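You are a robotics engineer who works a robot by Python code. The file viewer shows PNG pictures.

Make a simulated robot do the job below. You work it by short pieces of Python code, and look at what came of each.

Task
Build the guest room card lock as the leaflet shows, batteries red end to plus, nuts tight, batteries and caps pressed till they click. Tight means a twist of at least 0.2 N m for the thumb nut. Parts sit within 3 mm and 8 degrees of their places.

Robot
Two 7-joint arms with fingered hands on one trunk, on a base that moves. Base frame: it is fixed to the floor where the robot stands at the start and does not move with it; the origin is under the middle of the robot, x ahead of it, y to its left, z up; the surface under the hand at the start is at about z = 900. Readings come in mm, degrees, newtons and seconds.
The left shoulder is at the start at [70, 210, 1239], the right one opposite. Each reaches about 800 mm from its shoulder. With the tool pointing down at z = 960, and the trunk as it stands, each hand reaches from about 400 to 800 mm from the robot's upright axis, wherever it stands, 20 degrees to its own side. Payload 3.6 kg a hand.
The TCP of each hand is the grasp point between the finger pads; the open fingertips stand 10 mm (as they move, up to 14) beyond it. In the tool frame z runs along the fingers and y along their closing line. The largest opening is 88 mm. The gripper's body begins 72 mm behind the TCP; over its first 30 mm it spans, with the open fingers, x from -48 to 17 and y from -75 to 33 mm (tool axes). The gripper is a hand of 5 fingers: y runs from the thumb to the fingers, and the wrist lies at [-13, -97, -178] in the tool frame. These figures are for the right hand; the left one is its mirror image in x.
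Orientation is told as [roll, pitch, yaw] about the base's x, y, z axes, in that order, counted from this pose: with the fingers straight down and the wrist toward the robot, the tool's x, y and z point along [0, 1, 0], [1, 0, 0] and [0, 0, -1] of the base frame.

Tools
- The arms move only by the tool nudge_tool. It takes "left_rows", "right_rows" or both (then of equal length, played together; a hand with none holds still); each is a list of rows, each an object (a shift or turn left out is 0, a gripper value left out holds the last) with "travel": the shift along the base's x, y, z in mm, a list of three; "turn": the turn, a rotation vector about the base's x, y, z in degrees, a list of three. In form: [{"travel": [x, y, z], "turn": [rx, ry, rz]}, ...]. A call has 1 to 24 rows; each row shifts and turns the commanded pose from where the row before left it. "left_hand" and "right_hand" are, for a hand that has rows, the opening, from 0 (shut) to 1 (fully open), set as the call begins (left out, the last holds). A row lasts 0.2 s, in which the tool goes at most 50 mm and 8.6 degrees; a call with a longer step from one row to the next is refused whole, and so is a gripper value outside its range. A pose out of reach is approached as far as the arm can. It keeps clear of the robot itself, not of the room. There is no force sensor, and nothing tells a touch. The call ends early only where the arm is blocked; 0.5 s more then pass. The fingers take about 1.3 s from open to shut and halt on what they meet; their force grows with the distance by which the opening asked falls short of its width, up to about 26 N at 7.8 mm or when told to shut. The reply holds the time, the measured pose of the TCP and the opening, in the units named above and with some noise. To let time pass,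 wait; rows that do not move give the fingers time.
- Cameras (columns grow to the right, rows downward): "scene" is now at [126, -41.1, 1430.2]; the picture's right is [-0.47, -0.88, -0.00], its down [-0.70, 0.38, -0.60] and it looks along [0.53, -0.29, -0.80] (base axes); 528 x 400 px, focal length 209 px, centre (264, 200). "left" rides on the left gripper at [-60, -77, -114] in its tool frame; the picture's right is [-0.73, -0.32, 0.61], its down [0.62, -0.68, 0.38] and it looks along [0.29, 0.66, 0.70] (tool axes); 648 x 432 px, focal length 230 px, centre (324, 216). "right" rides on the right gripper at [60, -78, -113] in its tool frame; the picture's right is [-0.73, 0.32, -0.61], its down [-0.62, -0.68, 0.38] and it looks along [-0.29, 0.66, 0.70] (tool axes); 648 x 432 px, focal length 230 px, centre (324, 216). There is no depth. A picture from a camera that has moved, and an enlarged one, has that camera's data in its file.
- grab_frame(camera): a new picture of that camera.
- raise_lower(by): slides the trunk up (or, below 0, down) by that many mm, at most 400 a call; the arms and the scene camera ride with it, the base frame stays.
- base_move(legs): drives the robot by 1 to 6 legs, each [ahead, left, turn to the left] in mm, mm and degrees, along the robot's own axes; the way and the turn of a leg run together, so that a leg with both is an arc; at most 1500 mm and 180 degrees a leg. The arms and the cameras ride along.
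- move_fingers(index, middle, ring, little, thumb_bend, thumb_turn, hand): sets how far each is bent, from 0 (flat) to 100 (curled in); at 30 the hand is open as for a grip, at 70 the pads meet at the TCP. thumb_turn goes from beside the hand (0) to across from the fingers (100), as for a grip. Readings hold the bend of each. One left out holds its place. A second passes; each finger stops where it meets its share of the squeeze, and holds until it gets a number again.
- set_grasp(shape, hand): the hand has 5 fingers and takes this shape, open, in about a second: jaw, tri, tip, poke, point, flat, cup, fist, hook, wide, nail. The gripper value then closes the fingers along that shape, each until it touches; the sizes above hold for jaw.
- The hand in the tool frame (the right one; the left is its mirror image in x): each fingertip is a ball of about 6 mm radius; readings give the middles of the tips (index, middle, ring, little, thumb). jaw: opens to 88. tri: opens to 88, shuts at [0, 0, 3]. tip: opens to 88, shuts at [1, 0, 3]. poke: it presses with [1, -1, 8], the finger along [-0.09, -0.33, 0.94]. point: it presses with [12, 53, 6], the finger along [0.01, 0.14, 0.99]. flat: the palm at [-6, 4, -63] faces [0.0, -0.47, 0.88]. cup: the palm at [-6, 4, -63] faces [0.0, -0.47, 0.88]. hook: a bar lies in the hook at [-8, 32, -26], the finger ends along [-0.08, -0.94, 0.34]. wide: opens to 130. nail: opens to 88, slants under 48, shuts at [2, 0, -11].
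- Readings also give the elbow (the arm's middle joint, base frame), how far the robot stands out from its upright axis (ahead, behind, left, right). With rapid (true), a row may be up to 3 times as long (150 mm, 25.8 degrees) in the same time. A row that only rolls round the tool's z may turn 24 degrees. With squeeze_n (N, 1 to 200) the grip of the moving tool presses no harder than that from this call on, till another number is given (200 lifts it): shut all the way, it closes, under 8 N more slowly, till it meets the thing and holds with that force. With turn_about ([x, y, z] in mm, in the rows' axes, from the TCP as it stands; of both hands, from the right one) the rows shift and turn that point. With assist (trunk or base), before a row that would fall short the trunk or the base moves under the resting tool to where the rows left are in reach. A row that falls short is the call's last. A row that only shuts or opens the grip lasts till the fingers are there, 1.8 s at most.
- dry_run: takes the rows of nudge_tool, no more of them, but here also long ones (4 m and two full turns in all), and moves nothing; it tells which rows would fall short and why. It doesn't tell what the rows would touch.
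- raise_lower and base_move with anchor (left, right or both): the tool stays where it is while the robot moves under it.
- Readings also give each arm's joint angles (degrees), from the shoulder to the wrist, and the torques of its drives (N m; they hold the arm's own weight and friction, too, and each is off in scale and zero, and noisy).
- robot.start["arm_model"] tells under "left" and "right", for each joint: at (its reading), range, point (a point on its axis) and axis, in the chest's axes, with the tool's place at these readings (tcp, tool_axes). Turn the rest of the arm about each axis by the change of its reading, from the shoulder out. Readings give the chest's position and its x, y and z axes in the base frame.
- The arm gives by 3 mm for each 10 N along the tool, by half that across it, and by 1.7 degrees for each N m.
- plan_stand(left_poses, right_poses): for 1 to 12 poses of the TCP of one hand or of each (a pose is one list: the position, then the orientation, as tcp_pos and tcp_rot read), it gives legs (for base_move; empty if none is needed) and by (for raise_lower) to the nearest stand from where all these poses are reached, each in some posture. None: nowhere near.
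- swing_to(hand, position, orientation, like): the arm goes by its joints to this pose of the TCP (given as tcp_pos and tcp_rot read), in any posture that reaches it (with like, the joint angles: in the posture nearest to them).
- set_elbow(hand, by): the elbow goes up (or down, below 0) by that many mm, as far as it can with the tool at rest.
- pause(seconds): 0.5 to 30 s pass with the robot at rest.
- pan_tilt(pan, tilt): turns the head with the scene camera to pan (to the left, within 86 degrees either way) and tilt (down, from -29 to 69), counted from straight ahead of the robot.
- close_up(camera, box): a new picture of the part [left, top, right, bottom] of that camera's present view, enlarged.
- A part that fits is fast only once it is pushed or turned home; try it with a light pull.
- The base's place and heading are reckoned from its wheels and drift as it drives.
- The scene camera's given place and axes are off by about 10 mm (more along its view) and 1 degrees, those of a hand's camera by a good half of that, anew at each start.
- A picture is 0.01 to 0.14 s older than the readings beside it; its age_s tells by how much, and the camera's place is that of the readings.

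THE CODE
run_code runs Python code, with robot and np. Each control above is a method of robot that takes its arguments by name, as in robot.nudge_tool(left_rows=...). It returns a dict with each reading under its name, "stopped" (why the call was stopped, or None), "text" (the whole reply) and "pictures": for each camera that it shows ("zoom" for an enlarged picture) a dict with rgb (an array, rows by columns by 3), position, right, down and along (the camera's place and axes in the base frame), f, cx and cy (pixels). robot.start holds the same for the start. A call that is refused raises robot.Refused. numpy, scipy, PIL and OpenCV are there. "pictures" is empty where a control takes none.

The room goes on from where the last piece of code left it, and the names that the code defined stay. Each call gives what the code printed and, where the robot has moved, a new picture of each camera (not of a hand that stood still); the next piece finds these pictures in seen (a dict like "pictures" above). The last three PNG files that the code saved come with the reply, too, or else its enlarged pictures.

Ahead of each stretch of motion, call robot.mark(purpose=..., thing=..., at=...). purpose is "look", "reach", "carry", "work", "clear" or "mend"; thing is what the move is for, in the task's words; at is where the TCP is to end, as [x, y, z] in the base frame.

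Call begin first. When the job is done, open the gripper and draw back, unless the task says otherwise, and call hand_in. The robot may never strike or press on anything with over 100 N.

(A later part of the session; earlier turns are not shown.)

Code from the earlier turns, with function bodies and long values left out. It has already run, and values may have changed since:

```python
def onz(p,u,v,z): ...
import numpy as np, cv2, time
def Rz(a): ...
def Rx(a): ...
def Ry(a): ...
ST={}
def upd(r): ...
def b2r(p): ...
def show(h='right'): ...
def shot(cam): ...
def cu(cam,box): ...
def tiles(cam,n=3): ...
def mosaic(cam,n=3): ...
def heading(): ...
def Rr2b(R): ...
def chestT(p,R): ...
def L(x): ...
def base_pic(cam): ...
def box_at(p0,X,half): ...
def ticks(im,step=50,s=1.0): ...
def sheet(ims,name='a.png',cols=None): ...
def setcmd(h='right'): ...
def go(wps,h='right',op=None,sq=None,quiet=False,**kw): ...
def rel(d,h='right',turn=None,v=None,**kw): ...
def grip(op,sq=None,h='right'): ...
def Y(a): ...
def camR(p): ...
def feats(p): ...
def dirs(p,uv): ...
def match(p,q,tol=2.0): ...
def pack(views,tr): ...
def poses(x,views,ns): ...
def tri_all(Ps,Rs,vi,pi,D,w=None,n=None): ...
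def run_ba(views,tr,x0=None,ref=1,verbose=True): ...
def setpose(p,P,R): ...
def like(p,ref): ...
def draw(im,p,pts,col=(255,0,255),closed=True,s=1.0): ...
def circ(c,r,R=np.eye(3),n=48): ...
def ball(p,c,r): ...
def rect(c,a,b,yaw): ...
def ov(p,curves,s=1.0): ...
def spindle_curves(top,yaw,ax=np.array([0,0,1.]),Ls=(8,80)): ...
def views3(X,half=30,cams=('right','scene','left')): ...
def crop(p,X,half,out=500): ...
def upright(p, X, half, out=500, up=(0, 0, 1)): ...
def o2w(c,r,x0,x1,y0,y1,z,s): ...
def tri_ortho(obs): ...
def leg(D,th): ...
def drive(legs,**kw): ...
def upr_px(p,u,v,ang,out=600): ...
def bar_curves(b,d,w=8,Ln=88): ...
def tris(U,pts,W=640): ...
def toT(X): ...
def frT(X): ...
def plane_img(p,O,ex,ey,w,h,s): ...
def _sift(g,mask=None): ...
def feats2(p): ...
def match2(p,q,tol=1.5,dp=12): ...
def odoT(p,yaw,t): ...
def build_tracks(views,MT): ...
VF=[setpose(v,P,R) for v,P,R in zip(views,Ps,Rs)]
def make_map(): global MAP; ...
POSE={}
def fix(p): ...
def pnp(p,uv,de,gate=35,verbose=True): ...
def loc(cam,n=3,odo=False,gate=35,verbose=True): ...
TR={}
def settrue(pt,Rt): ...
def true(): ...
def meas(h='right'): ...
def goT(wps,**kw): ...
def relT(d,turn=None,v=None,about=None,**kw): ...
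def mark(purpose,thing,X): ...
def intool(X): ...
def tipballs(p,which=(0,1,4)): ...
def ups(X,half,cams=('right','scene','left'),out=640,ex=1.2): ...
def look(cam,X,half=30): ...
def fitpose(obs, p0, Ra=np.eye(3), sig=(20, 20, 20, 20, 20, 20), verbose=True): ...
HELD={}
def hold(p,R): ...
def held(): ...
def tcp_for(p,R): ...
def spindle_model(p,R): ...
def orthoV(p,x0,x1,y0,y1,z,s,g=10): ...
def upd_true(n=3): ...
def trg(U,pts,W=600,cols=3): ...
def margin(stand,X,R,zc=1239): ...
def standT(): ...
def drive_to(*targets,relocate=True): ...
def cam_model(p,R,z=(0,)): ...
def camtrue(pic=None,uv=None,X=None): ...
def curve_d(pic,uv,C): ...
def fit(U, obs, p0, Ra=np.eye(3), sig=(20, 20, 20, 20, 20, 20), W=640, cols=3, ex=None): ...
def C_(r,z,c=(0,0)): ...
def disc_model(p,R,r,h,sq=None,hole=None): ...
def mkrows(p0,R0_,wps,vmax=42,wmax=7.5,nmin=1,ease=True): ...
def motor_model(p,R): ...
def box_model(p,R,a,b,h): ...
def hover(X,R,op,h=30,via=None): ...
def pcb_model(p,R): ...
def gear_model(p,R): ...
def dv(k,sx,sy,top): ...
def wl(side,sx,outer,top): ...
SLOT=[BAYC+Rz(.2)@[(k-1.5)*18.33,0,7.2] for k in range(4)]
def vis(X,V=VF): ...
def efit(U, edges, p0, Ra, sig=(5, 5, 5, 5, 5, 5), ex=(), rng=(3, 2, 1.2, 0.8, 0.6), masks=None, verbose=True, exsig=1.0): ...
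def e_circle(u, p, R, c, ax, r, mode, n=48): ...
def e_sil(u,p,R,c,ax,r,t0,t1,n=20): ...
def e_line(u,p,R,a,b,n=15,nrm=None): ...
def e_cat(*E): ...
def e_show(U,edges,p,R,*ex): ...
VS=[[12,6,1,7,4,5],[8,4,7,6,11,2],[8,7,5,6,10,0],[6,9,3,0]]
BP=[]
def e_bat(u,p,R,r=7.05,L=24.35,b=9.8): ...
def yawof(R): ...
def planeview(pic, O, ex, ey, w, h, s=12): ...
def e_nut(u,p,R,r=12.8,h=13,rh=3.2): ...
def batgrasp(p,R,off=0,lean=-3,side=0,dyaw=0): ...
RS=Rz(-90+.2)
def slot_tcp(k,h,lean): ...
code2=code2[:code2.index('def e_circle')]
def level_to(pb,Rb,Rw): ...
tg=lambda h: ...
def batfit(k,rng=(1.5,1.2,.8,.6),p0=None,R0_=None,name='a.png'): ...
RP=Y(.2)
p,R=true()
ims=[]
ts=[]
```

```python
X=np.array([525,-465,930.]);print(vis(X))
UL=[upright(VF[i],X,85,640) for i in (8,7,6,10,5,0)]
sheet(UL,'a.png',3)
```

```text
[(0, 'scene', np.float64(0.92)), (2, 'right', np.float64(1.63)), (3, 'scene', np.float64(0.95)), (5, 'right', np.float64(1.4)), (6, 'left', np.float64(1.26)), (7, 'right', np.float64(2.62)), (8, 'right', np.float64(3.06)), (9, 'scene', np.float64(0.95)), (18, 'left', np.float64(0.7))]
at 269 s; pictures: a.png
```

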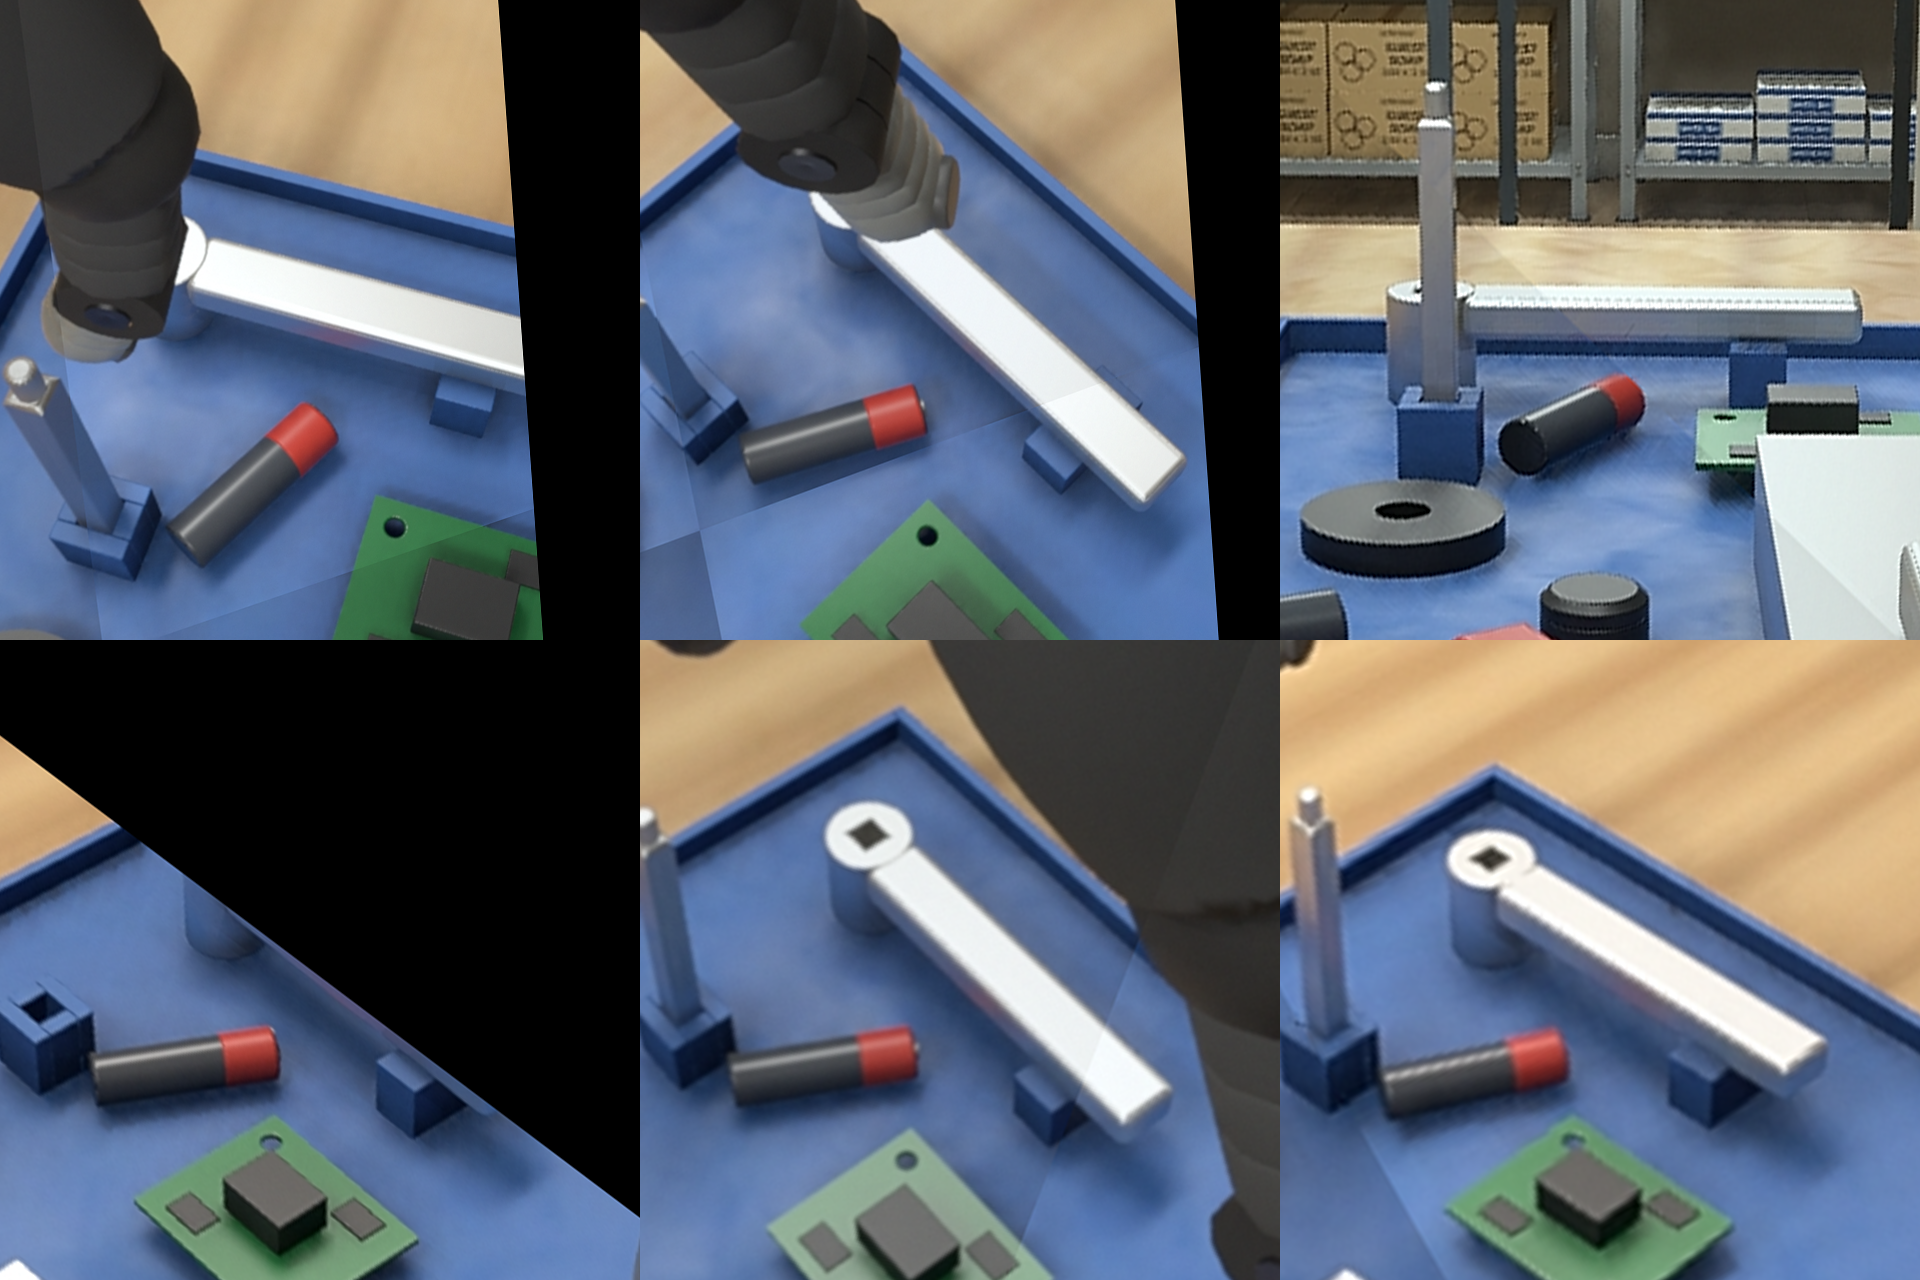

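```python
print('hub top',trg(UL,[(868,834),(1491,858),(1430,292)],640,3))
print('bar end corners',trg(UL,[(1143,502),(1122,1123),(1786,1071)],640,3),trg(UL,[(1185,458),(1170,1092),(1826,1043)],640,3))
print('holder top',trg(UL,[(44,1004)],640,3) if False else [onz(UL[3],u,v-640,926) for u,v in [(0,1008),(47,978),(94,1014),(44,1045)]])
print('holder corner top',trg(UL,[(44,1045),(685,1048),(1331,1070)],640,3))
def e_lever(u,p,R,r=12,h=32,w=8,t=11,Lb=115,s=4.4):
    Z=[0,0,1];E=[e_sil(u,p,R,[0,0,0],Z,r,1,h-1,10),e_circle(u,p,R,[0,0,0],Z,r,-1,32),e_circle(u,p,R,[0,0,h],Z,r,1,40)]
    for sy in(1,-1):
        E+=[e_line(u,p,R,[-15,sy*w,h],[-Lb+2,sy*w,h],20),e_line(u,p,R,[-15,sy*w,h-t],[-Lb+2,sy*w,h-t],20,nrm=[[0,sy,0]])]
        E+=[e_line(u,p,R,[-s,sy*s,h],[s,sy*s,h],5),e_line(u,p,R,[sy*s,-s,h],[sy*s,s,h],5)]
        E+=[e_line(u,p,R,[-Lb,sy*w,h-t+1],[-Lb,sy*w,h-1],4,nrm=[[0,sy,0],[-1,0,0]])]
    E+=[e_line(u,p,R,[-Lb,-w+1,h],[-Lb,w-1,h],6),e_line(u,p,R,[-Lb,-w+1,h-t],[-Lb,w-1,h-t],6,nrm=[[-1,0,0]])]
    return e_cat(*E)
```

```text
hub top (array([ 571.04, -469.72,  936.17]), 0.31)
bar end corners (array([ 457.49, -462.11,  935.13]), 0.37) (array([ 457.67, -478.19,  933.87]), 0.27)
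holder top [array([ 567.99, -391.29,  926.  ]), array([ 569.54, -407.63,  926.  ]), array([ 550.27, -408.85,  926.  ]), array([ 549.16, -391.9 ,  926.  ])]
holder corner top (array([ 555.89, -396.08,  917.13]), 0.97)
at 269 s; pictures: none, as the robot has not moved
```

```python
def drive_to(*targets,relocate=True,anchor=None):
    s=standT();legs=[]
    for t in targets:
        D=Rz(-s[2])@[t[0]-s[0],t[1]-s[1],0];legs.append(leg(D,t[2]-s[2]));s=np.array(t,float)
    r=upd(robot.base_move(legs=legs,**({'anchor':anchor} if anchor else {})));setcmd('right');setcmd('left');POSE.clear()
    if relocate: loc('scene',2,odo=True)
    settrue(*meas());print('stand',standT(),'t',ST['clock'],'tcp',true()[0],'left',meas('left')[0]);return r
G,RG=batgrasp(*BP[2],off=0,side=0.5);print(G)
mark('reach','battery',G)
drive_to((6,258,0),anchor='left')
hover(G,RG,0.25,h=26,via=[(np.array([550,-330,1010.]),Y(-22),42)])
camtrue()
U=ups(BP[2][0],42,cams=('right','scene'),out=800)
pb,Rb=efit(U[:1],e_bat,BP[2][0],BP[2][1],sig=(4,4,.2,.01,.01,1),rng=(4,3,2,1.2,.8))
sheet(e_show(U,e_bat,pb,Rb),'a.png',2)
```

```text
[ 529.53 -421.9   917.06]
 loc scene n 937 / 1169 near 0 d [-0.45  7.64  0.01] [ 0.01 -0.   -0.02] sd 0.1
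stand [  3.77 260.73   0.32] t 274.3 tcp [ 637.14   45.53 1021.9 ] left [ 600.84  583.32 1068.1 ]
t=282.8 aim [ 529.53 -421.9   943.06] meas-aim [ 0.93 -2.22 -0.26] [ 0.22 -0.    0.11] w 20.8 q [  80   71 -107   44  110  -29   -3]
 camtrue-aim [ 0.56 -0.76  0.4 ] [0.16 0.01 0.15]
efit [ 530.97 -423.04  911.22] rx,ry,yaw [   0.     -0.   -117.82] ex [] sd [0.18 0.23 0.45 0.01 0.01 0.25] n 88 med 0.12
at 283 s; pictures: scene, right, left, a.png
```

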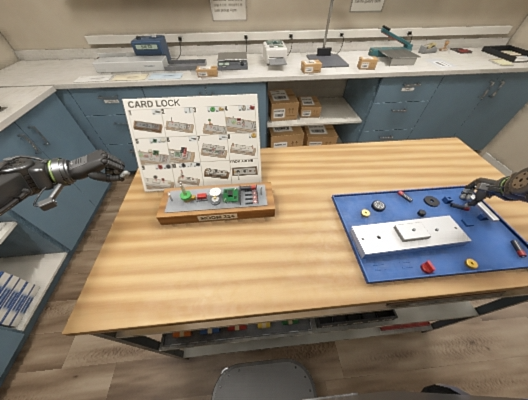

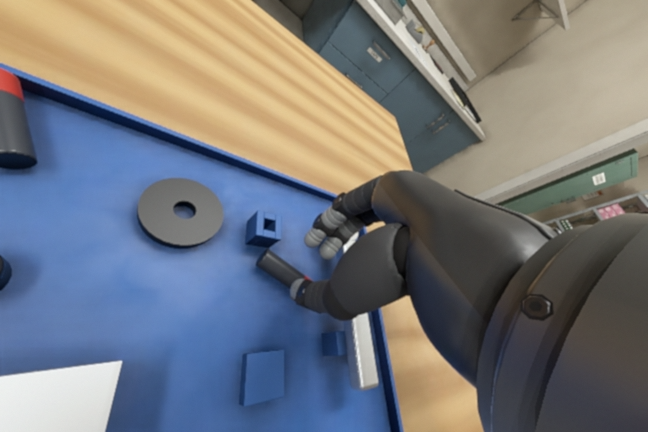

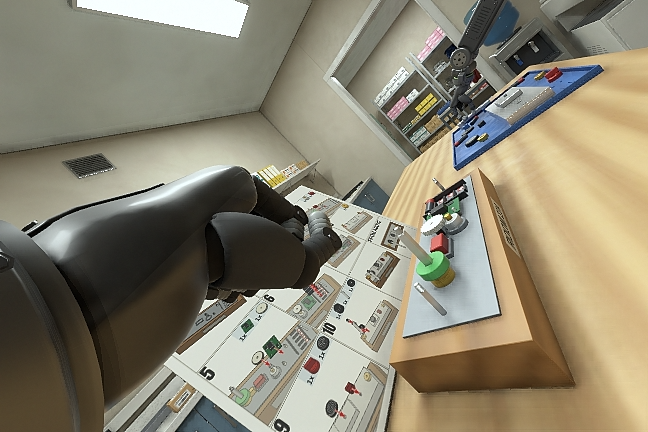

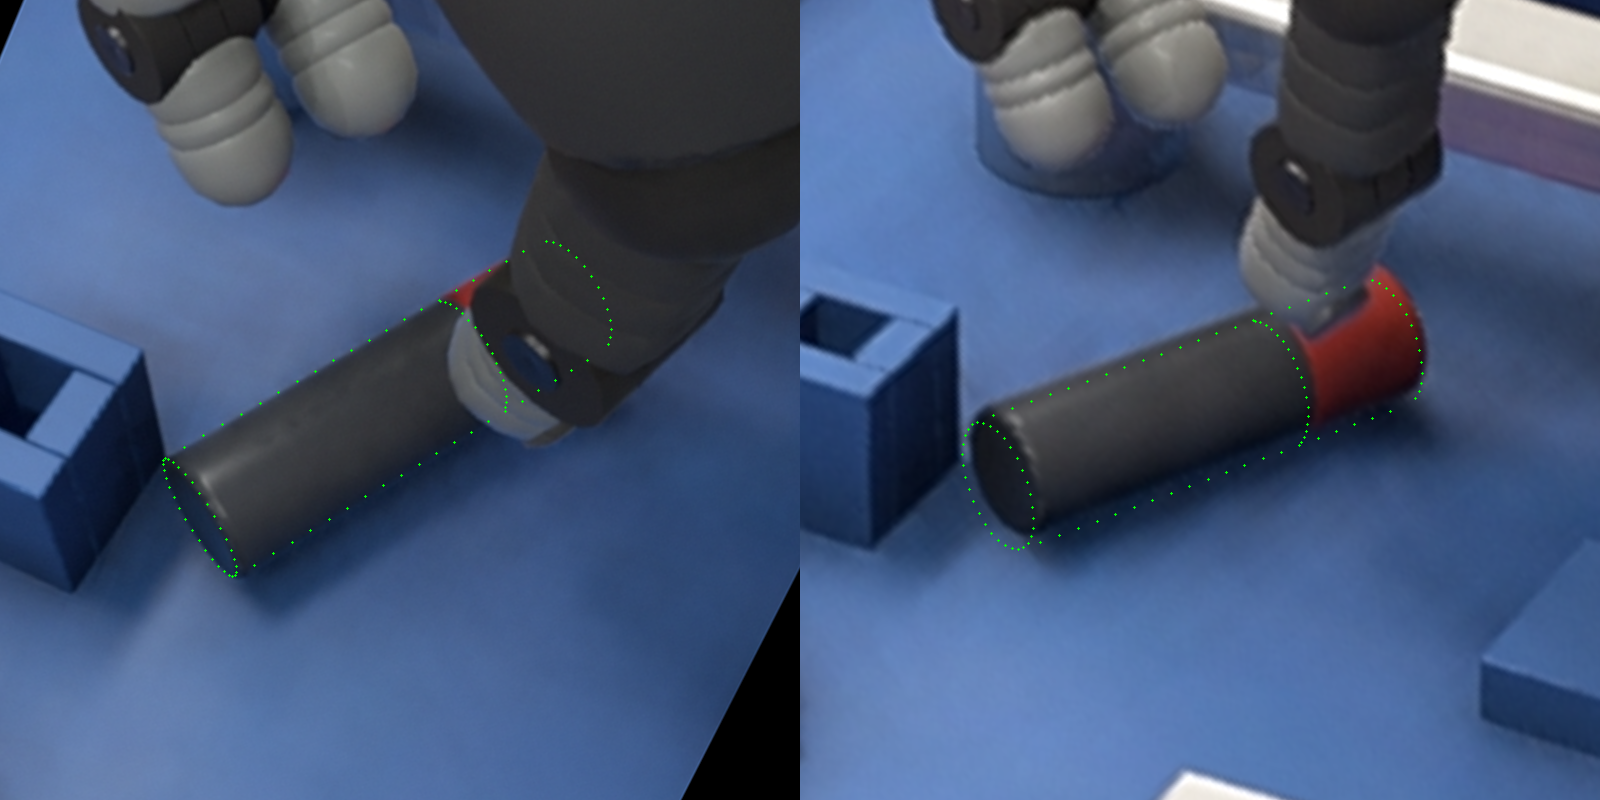

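```python
code3=code2.replace("np.r_[r/0.25,x[:6]","np.r_[np.sign(r)*np.sqrt(np.log1p((r/0.25)**2)),x[:6]").replace("least_squares(res,x,loss='cauchy',f_scale=1.0)","least_squares(res,x)")
exec(code3);open('lib0.py','a').write(code3)
pb,Rb=efit(U[:1],e_bat,BP[2][0],BP[2][1],sig=(4,4,.05,.01,.01,1),rng=(2,1.2,.8))
sheet(e_show(U,e_bat,pb,Rb),'a.png',2)
assert np.linalg.norm(pb-BP[2][0])<2.5
T_=np.array(ST['right_fingertips']);mid=(T_[0,1]+T_[1,1])/4+T_[4,1]/2;print(mid,T_[[0,1,4]])
G,RG=batgrasp(pb,Rb,off=0,side=mid+0.5)
goT([(G+[0,0,12],RG,7),(G+[0,0,3],RG,4.5),(G+[0,0,0.2],RG,1.5)])
camtrue()
U=ups(pb,42,cams=('right','scene'),out=800)
print(intool(pb),ST['right_fingertips'])
sheet(e_show(U,e_bat,pb,Rb),'b.png',2)
```

```text
efit [ 529.85 -421.69  914.03] rx,ry,yaw [   0.     -0.   -117.99] ex [] sd [0.06 0.06 0.05 0.01 0.01 0.23] n 86 med 0.17
-0.875 [[  7.3  17.    3. ]
 [ -7.2  16.9   3.1]
 [  0.4 -18.7   3.5]]
t=284.6 aim [ 530.5  -422.03  917.25] meas-aim [-1.3  -0.94  0.15] [0.18 0.13 0.12] w 20.8 q [  74   68 -104   41  114  -27   -6]
 camtrue-aim [-0.3  -0.06  0.92] [0.22 0.01 0.03]
[ 0.18 -0.72  4.11] [[7.3, 17.0, 3.0], [-7.2, 16.9, 3.1], [-20.3, -6.3, -47.2], [-30.4, -6.9, -52.1], [0.4, -18.7, 3.5]]
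at 285 s; pictures: scene, right, a.png, b.png
```

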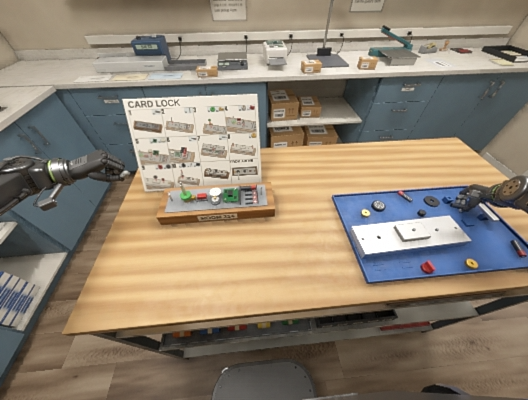

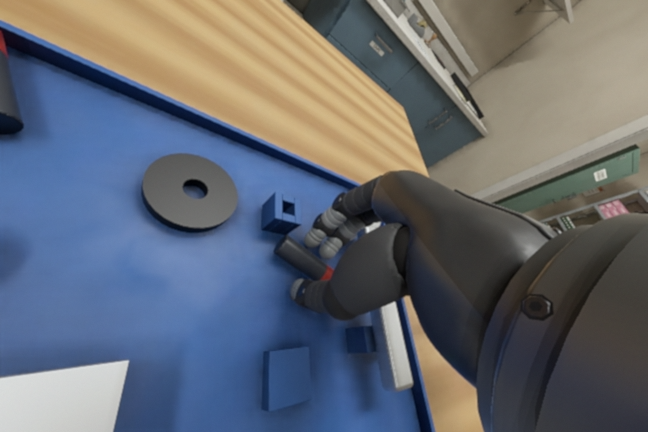

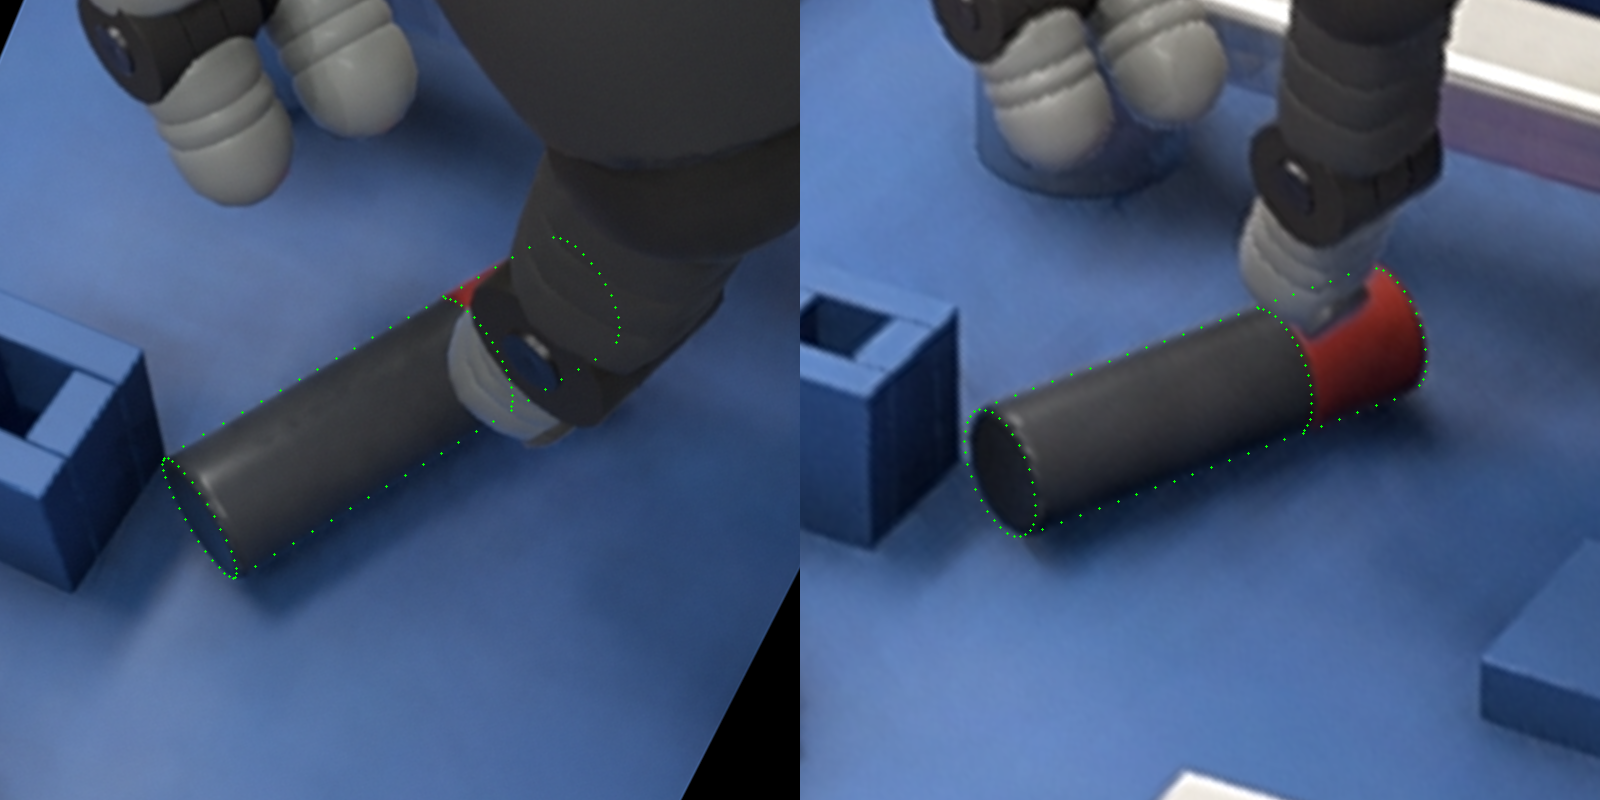

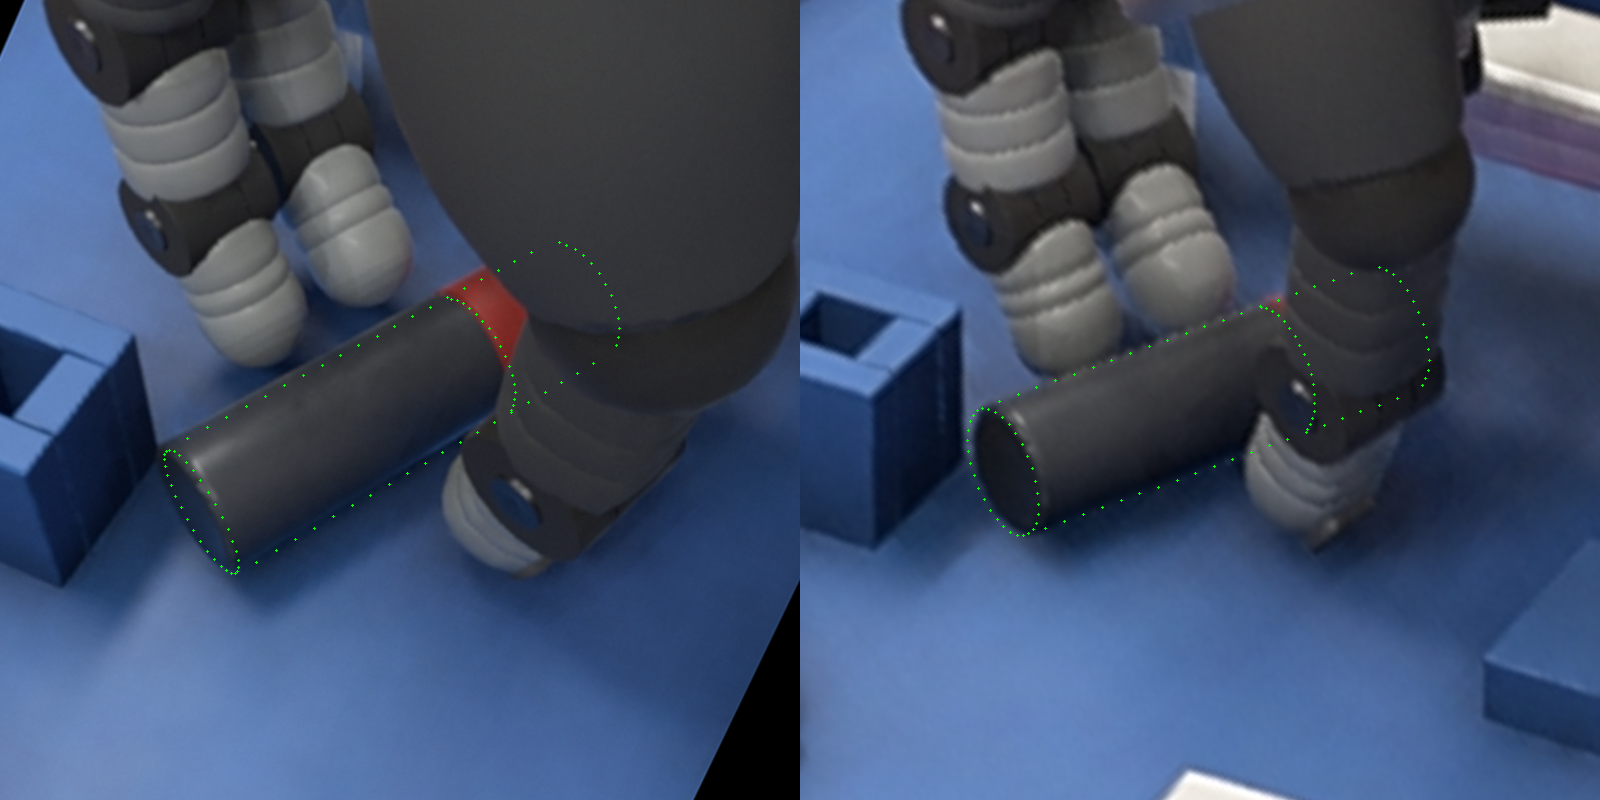

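```python
grip(0,7)
pt,Rt=true();pg=pt+Rt@[0,0.3,4.0];hold(pg,Rb)
P_,R_=slot_tcp(2,0,-16);mark('carry','battery',P_+[0,0,8])
goT([(pt+[0,0,8],Rt,4),(pt+[0,0,30],Rt,11),(pt+[5,40,75],Rt,35),(np.array([610,190,1025.]),Y(-3)@Rx(-14),45),(P_+[0,-12,58],R_,35),(P_+[0,0,42],R_,20),(P_+[0,0,30],R_,12),(P_+[0,0,20],R_,5)],wmax=8.4)
pb,Rb=batfit(2,rng=(3,2,1.2,.8,.6))
```

```text
grip w 10.9 tips [[7.2, 11.6, 2.0], [-8.3, 11.7, 3.1], [-21.0, -5.8, -51.1], [-29.7, -6.6, -55.5], [-0.3, -10.9, 1.5]] err [-1.08 -1.25  0.85]
t=293.0 aim [619.67 268.33 978.6 ] meas-aim [-0.74 -0.72 -0.  ] [-0.1  -0.1  -0.41] w 10.1 q [  89   16 -110   91   31  -67   99]
 loc right n 717 / 876 near 651 d [ 0.78 -0.7   0.7 ] [ 0.02 -0.09 -0.04] sd 0.06
 true-aim [-1.14 -0.83  0.43] [ 0.02 -0.17 -0.41]
efit [620.3  268.   974.12] rx,ry,yaw [ 13.3   -0.91 -91.57] ex [] sd [0.06 0.06 0.05 0.01 0.16 0.15] n 163 med 0.16
off [-0.76  0.07 19.28] in tool [0.51 0.33 5.21]
at 293 s; pictures: scene, right, a.png
```

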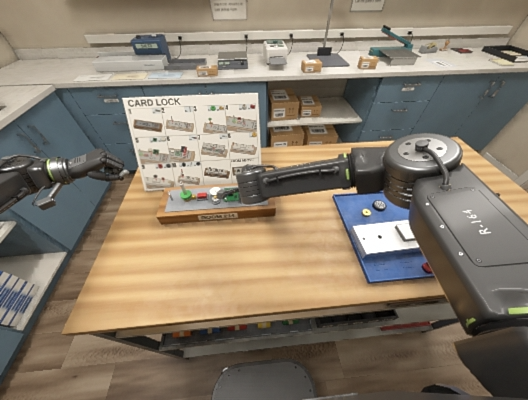

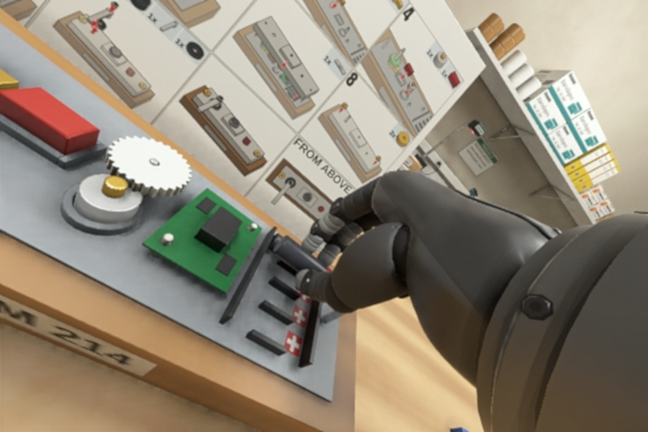

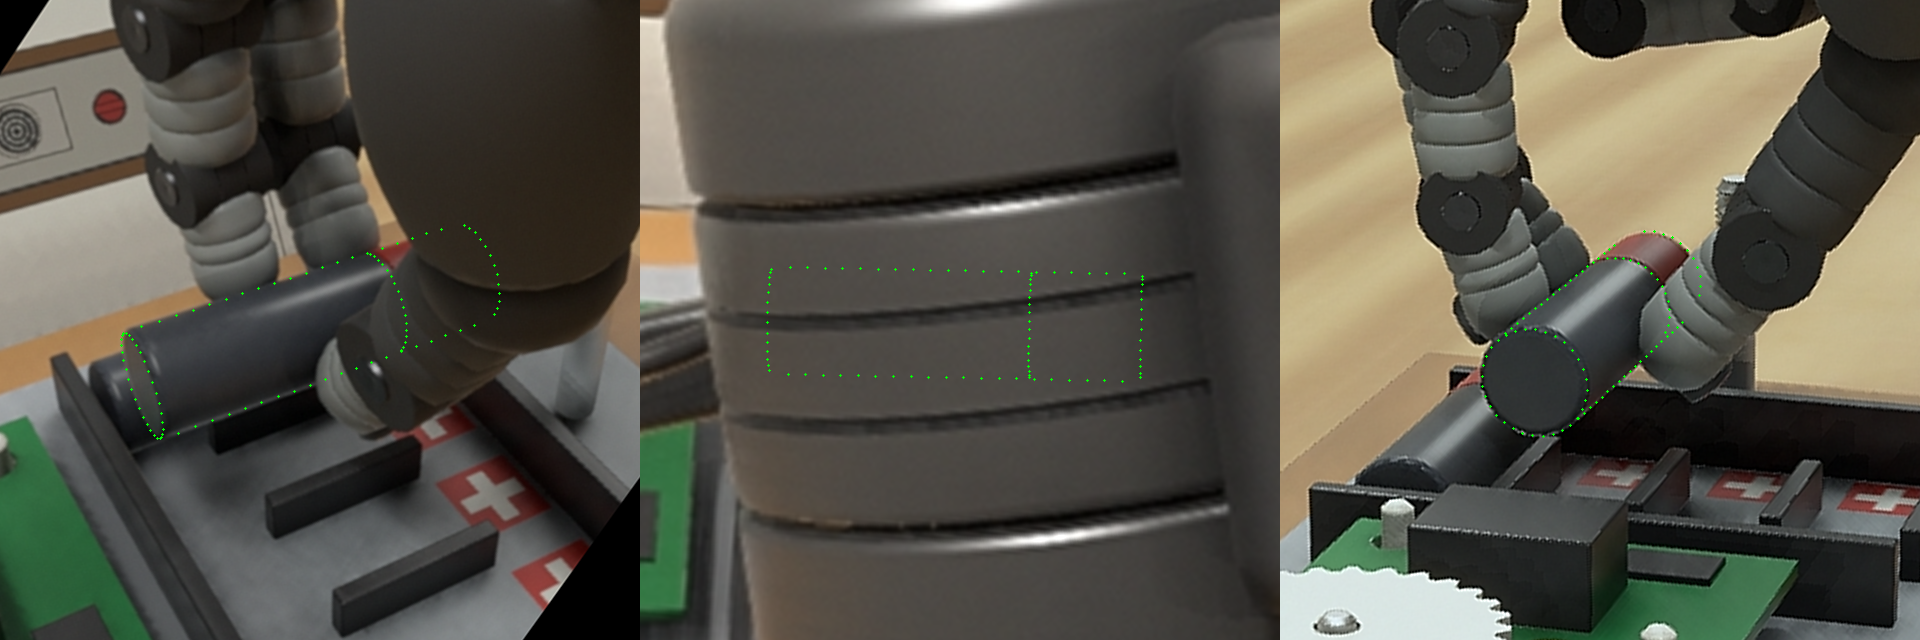

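```python
def batfit(k,rng=(1.5,1.2,.8,.6),p0=None,R0_=None,name='a.png',cams=('right','left')):
    upd_true(2);loc('left',2,verbose=False)
    pg,Rg=held() if p0 is None else (p0,R0_)
    U=ups(pg,42,cams=cams,out=720);pb,Rb=efit(U,e_bat,pg,Rg,sig=(3,3,3,.01,8,5),rng=rng)
    print('off',pb-SLOT[k],'in tool',intool(pb));sheet(e_show(U,e_bat,pb,Rb),name,len(cams));return pb,Rb
hold(pb,Rb)
Q_=level_to(pb,Rb,RS);Rt=Q_@true()[1]
tg=lambda h:SLOT[2]+[0,0.3,h]-Rt@HELD['p']
goT([(tg(14),Rt,2.7),(tg(6.4),Rt,2.0)])
pb,Rb=batfit(2)
```

```text
t=294.4 aim [619.32 267.59 966.15] meas-aim [ 0.65  0.7  -0.45] [-0.16  0.08  0.28] w 10.0 q [  87   16 -110   90   29  -64   99]
 loc right n 698 / 868 near 633 d [ 0.71 -0.18 -0.37] [-0.06 -0.02  0.01] sd 0.05
 true-aim [0.25 0.79 0.66] [-0.19  0.01  0.23]
efit [621.33 268.21 961.89] rx,ry,yaw [ 13.28   2.13 -88.84] ex [] sd [0.06 0.07 0.06 0.01 0.15 0.15] n 153 med 0.15
off [0.26 0.28 7.05] in tool [-0.3   0.32  5.2 ]
at 294 s; pictures: scene, right, a.png
```

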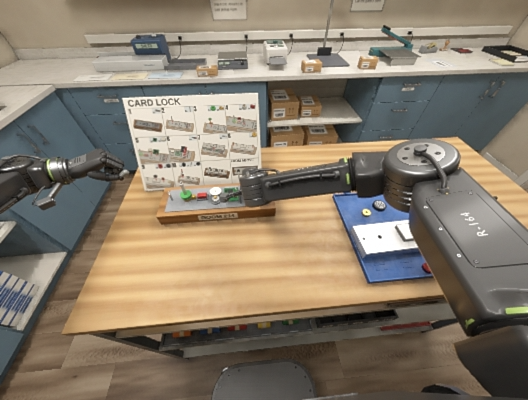

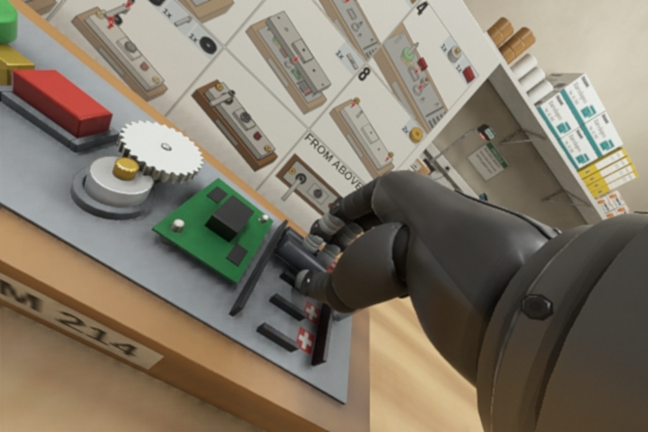

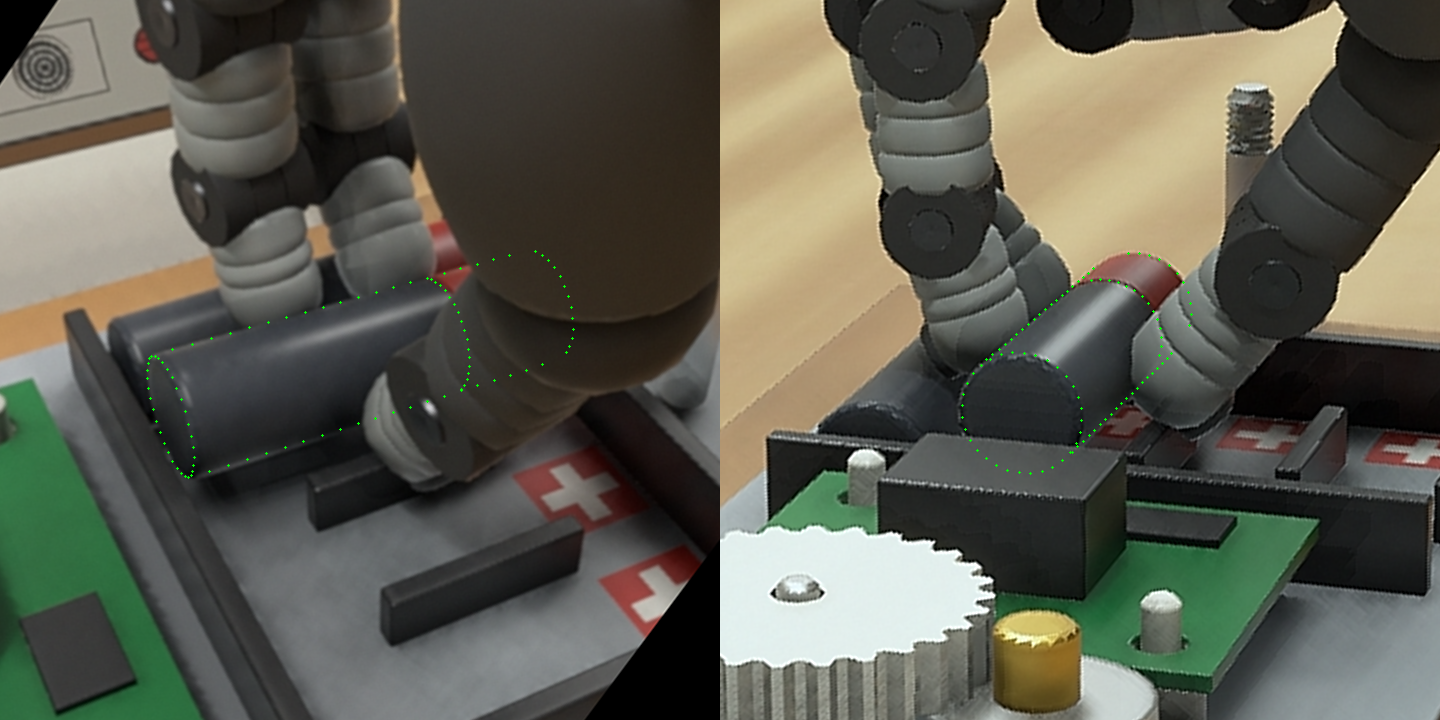

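```python
grip(0.22)
top=SLOT[2]+[0,0,15];mark('work','battery',top)
p,R=true();goT([(p+[0,0,7],R,3.5),(top+[0.6,0,11],RP@Rx(-4),4,4.5)])
pb,Rb=batfit(2,rng=(3,2,1.2,.8,.6),p0=SLOT[2]+[0,0.2,6],R0_=RS@Ry(1.5))
```

```text
grip w 19.0 tips [[7.1, 15.7, 2.5], [-8.4, 14.8, 2.5], [-21.1, -3.9, -55.1], [-30.5, -5.4, -59.2], [-1.1, -16.3, 3.2]] err [-0.94  0.38  1.2 ]
t=297.3 aim [621.66 267.93 980.84] meas-aim [-0.05 -1.27 -1.54] [ 0.2  -0.2  -0.06] w 19.2 q [  91   14 -108   83   50  -63   85]
 loc right n 594 / 754 near 521 d [0.46 0.64 0.13] [-0.    0.01 -0.03] sd 0.06
 true-aim [ 0.41 -0.38 -0.74] [ 0.14 -0.15 -0.  ]
efit [621.35 268.08 961.69] rx,ry,yaw [  0.02   2.35 -89.16] ex [] sd [0.05 0.06 0.06 0.01 0.16 0.15] n 172 med 0.19
off [0.29 0.15 6.85] in tool [ 0.49 -2.05 18.31]
at 297 s; pictures: scene, right, a.png
```

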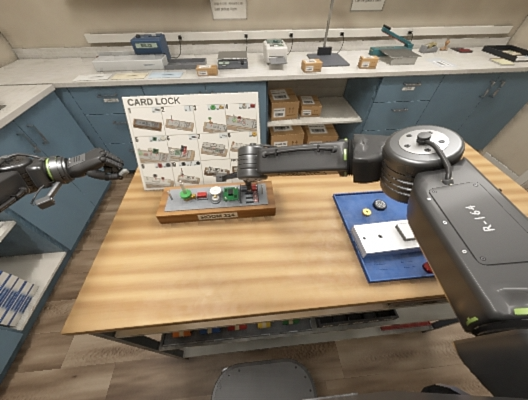

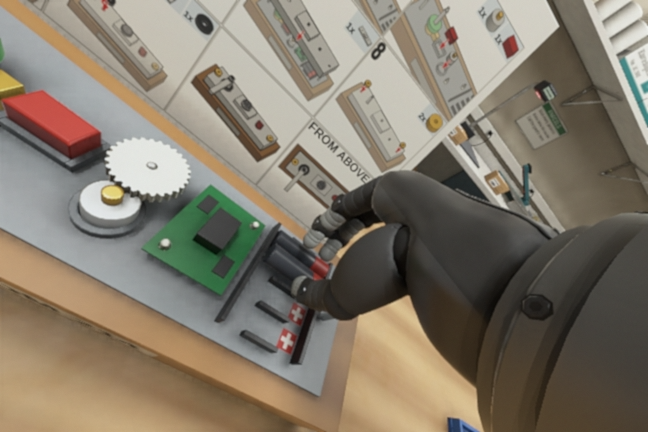

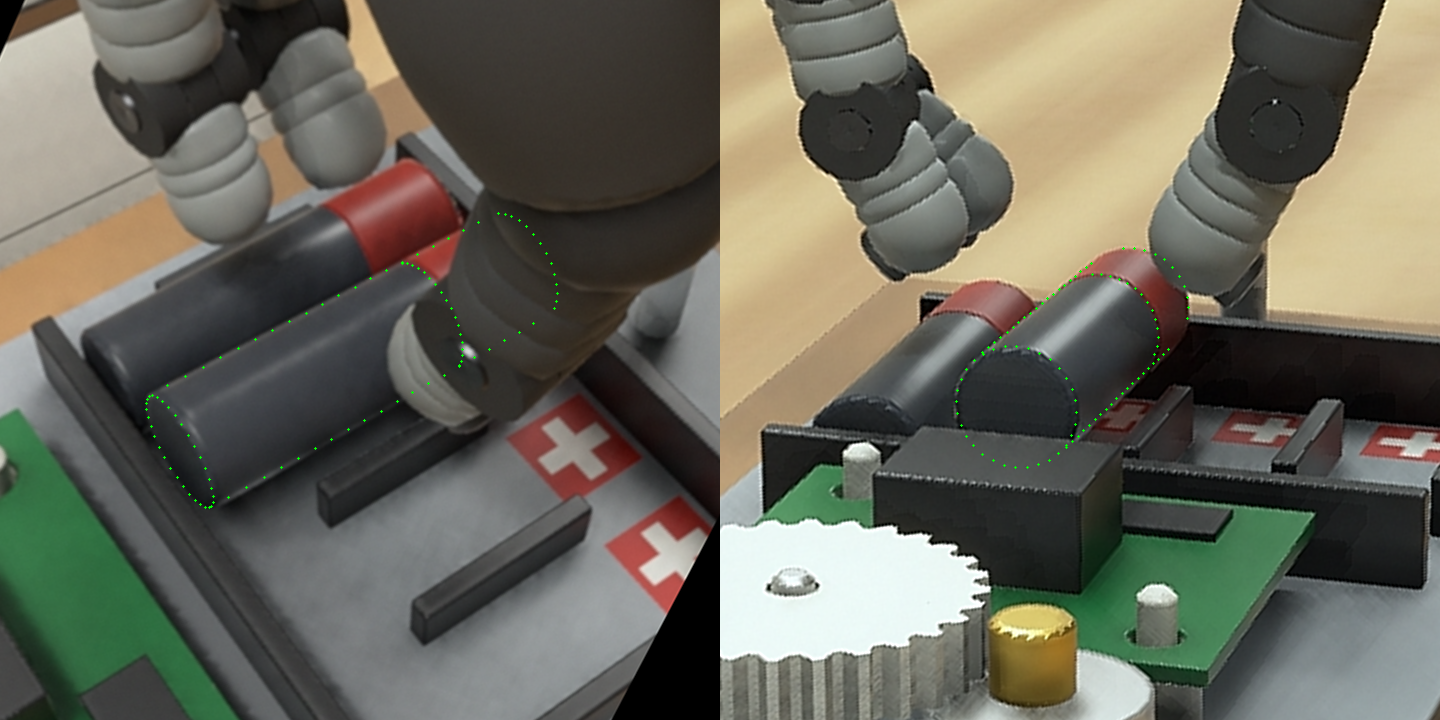

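```python
def press_bat(k):
    top=SLOT[k]+[0.8,0.5,15];Rp=true()[1]
    goT([(top+[0,0,9.5],Rp,0.5),(top+[0,0,6],Rp,1.75),(top+[0,0,-6],Rp,1.75)],op=0.0)
    print(ST['right_fingertips'])
    keep=dict(TR);r=batfit(k,rng=(2,1.5,1.2,.8,.6),p0=SLOT[k]+[0,0,0.2],R0_=RS);TR.update(keep);return r
pb,Rb=press_bat(2)
```

```text
t=300.8 aim [621.86 268.43 963.84] meas-aim [-0.77  0.27  4.86] [-0.04 -0.25  0.03] w 0.1 q [  90   14 -108   82   48  -62   86]
[[7.0, 1.2, 3.7], [-8.2, 2.3, 1.7], [-20.6, -4.5, -52.5], [-31.5, -6.3, -56.7], [-1.1, -4.0, 2.1]]
 loc right n 557 / 713 near 491 d [-0.27  0.64  0.65] [-0.02 -0.04  0.06] sd 0.06
 true-aim [-0.2   0.61  6.03] [-0.02 -0.35  0.07]
efit [621.29 267.95 955.18] rx,ry,yaw [ -0.01  -1.23 -89.19] ex [] sd [0.06 0.07 0.07 0.01 0.18 0.15] n 169 med 0.17
off [0.22 0.02 0.34] in tool [-1.12 -1.53 14.61]
at 301 s; pictures: scene, right, a.png
```

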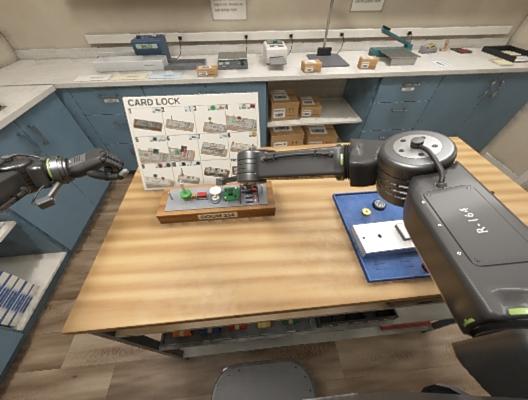

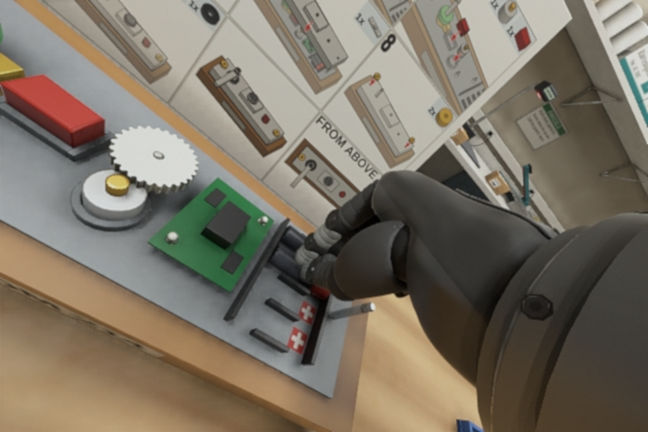

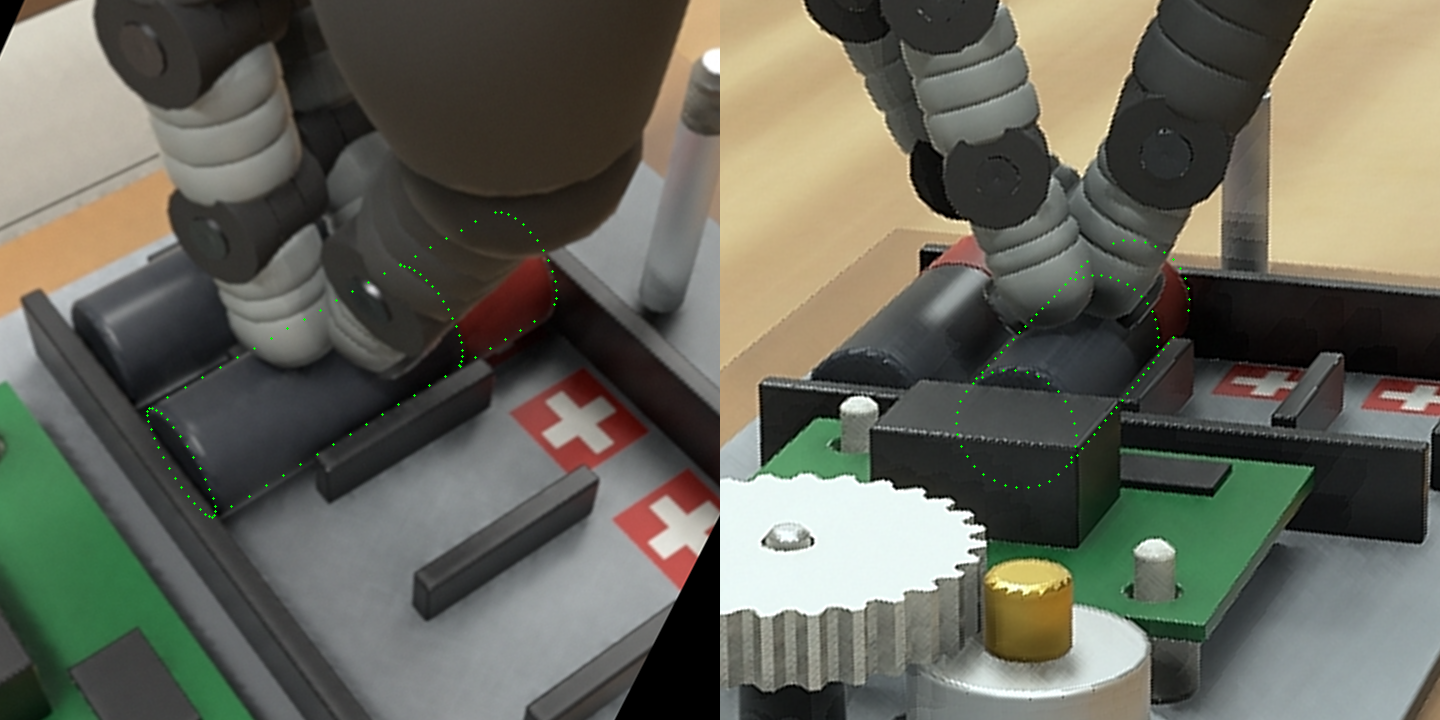

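```python
p,R=true();mark('clear','battery',p+[0,-15,62])
goT([(p+[0,0,7],R,4),(p+[0,0,22],R,15)])
goT([(p+[-4,-15,62],R,25)],op=0.23)
pb,Rb=batfit(2,rng=(1.5,1.2,.8,.6),p0=SLOT[2]+[0,0,.2],R0_=RS)
pb,Rb=batfit(3,rng=(1.5,1.2,.8,.6),p0=SLOT[3]+[0,0,.2],R0_=RS,name='b.png')
b=BP[3][0]
U=[upright(VF[i],b,50,480) for i in VS[3]]
sheet([ov(u,[(np.array([[330,y,916],[420,y,916]]),c) for y,c in((-500,(255,0,0)),(-505,(0,255,0)),(-510,(255,255,0)))]) for u in U],'c.png',4)
```

```text
t=302.0 aim [621.86 268.43 985.84] meas-aim [-0.19 -0.16 -0.94] [-0.04 -0.05 -0.07] w 0.1 q [  91   14 -107   83   50  -63   85]
t=303.5 aim [ 617.86  253.43 1025.84] meas-aim [ 0.37 -1.05  0.16] [-0.04 -0.05  0.03] w 19.3 q [  96   18 -106   88   54  -65   83]
 loc right n 732 / 924 near 655 d [-0.61 -1.25  0.95] [0.07 0.03 0.11] sd 0.06
 true-aim [ 0.2  -0.77 -0.79] [ 0.01 -0.09 -0.01]
efit [621.12 268.22 955.42] rx,ry,yaw [  0.01   0.58 -88.61] ex [] sd [0.05 0.05 0.06 0.01 0.17 0.15] n 184 med 0.15
off [0.06 0.29 0.58] in tool [15.37 -2.05 69.71]
 loc right n 720 / 906 near 650 d [-0.62 -1.26  0.94] [0.07 0.03 0.11] sd 0.06
 true-aim [-0.   -0.   -0.01] [ 0. -0.  0.]
efit [639.34 268.18 955.17] rx,ry,yaw [ -0.    -0.22 -89.58] ex [] sd [0.05 0.06 0.06 0.01 0.17 0.16] n 159 med 0.11
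off [-0.06  0.18  0.33] in tool [15.27 16.09 71.3 ]
at 303 s; pictures: scene, right, a.png, b.png, c.png
```

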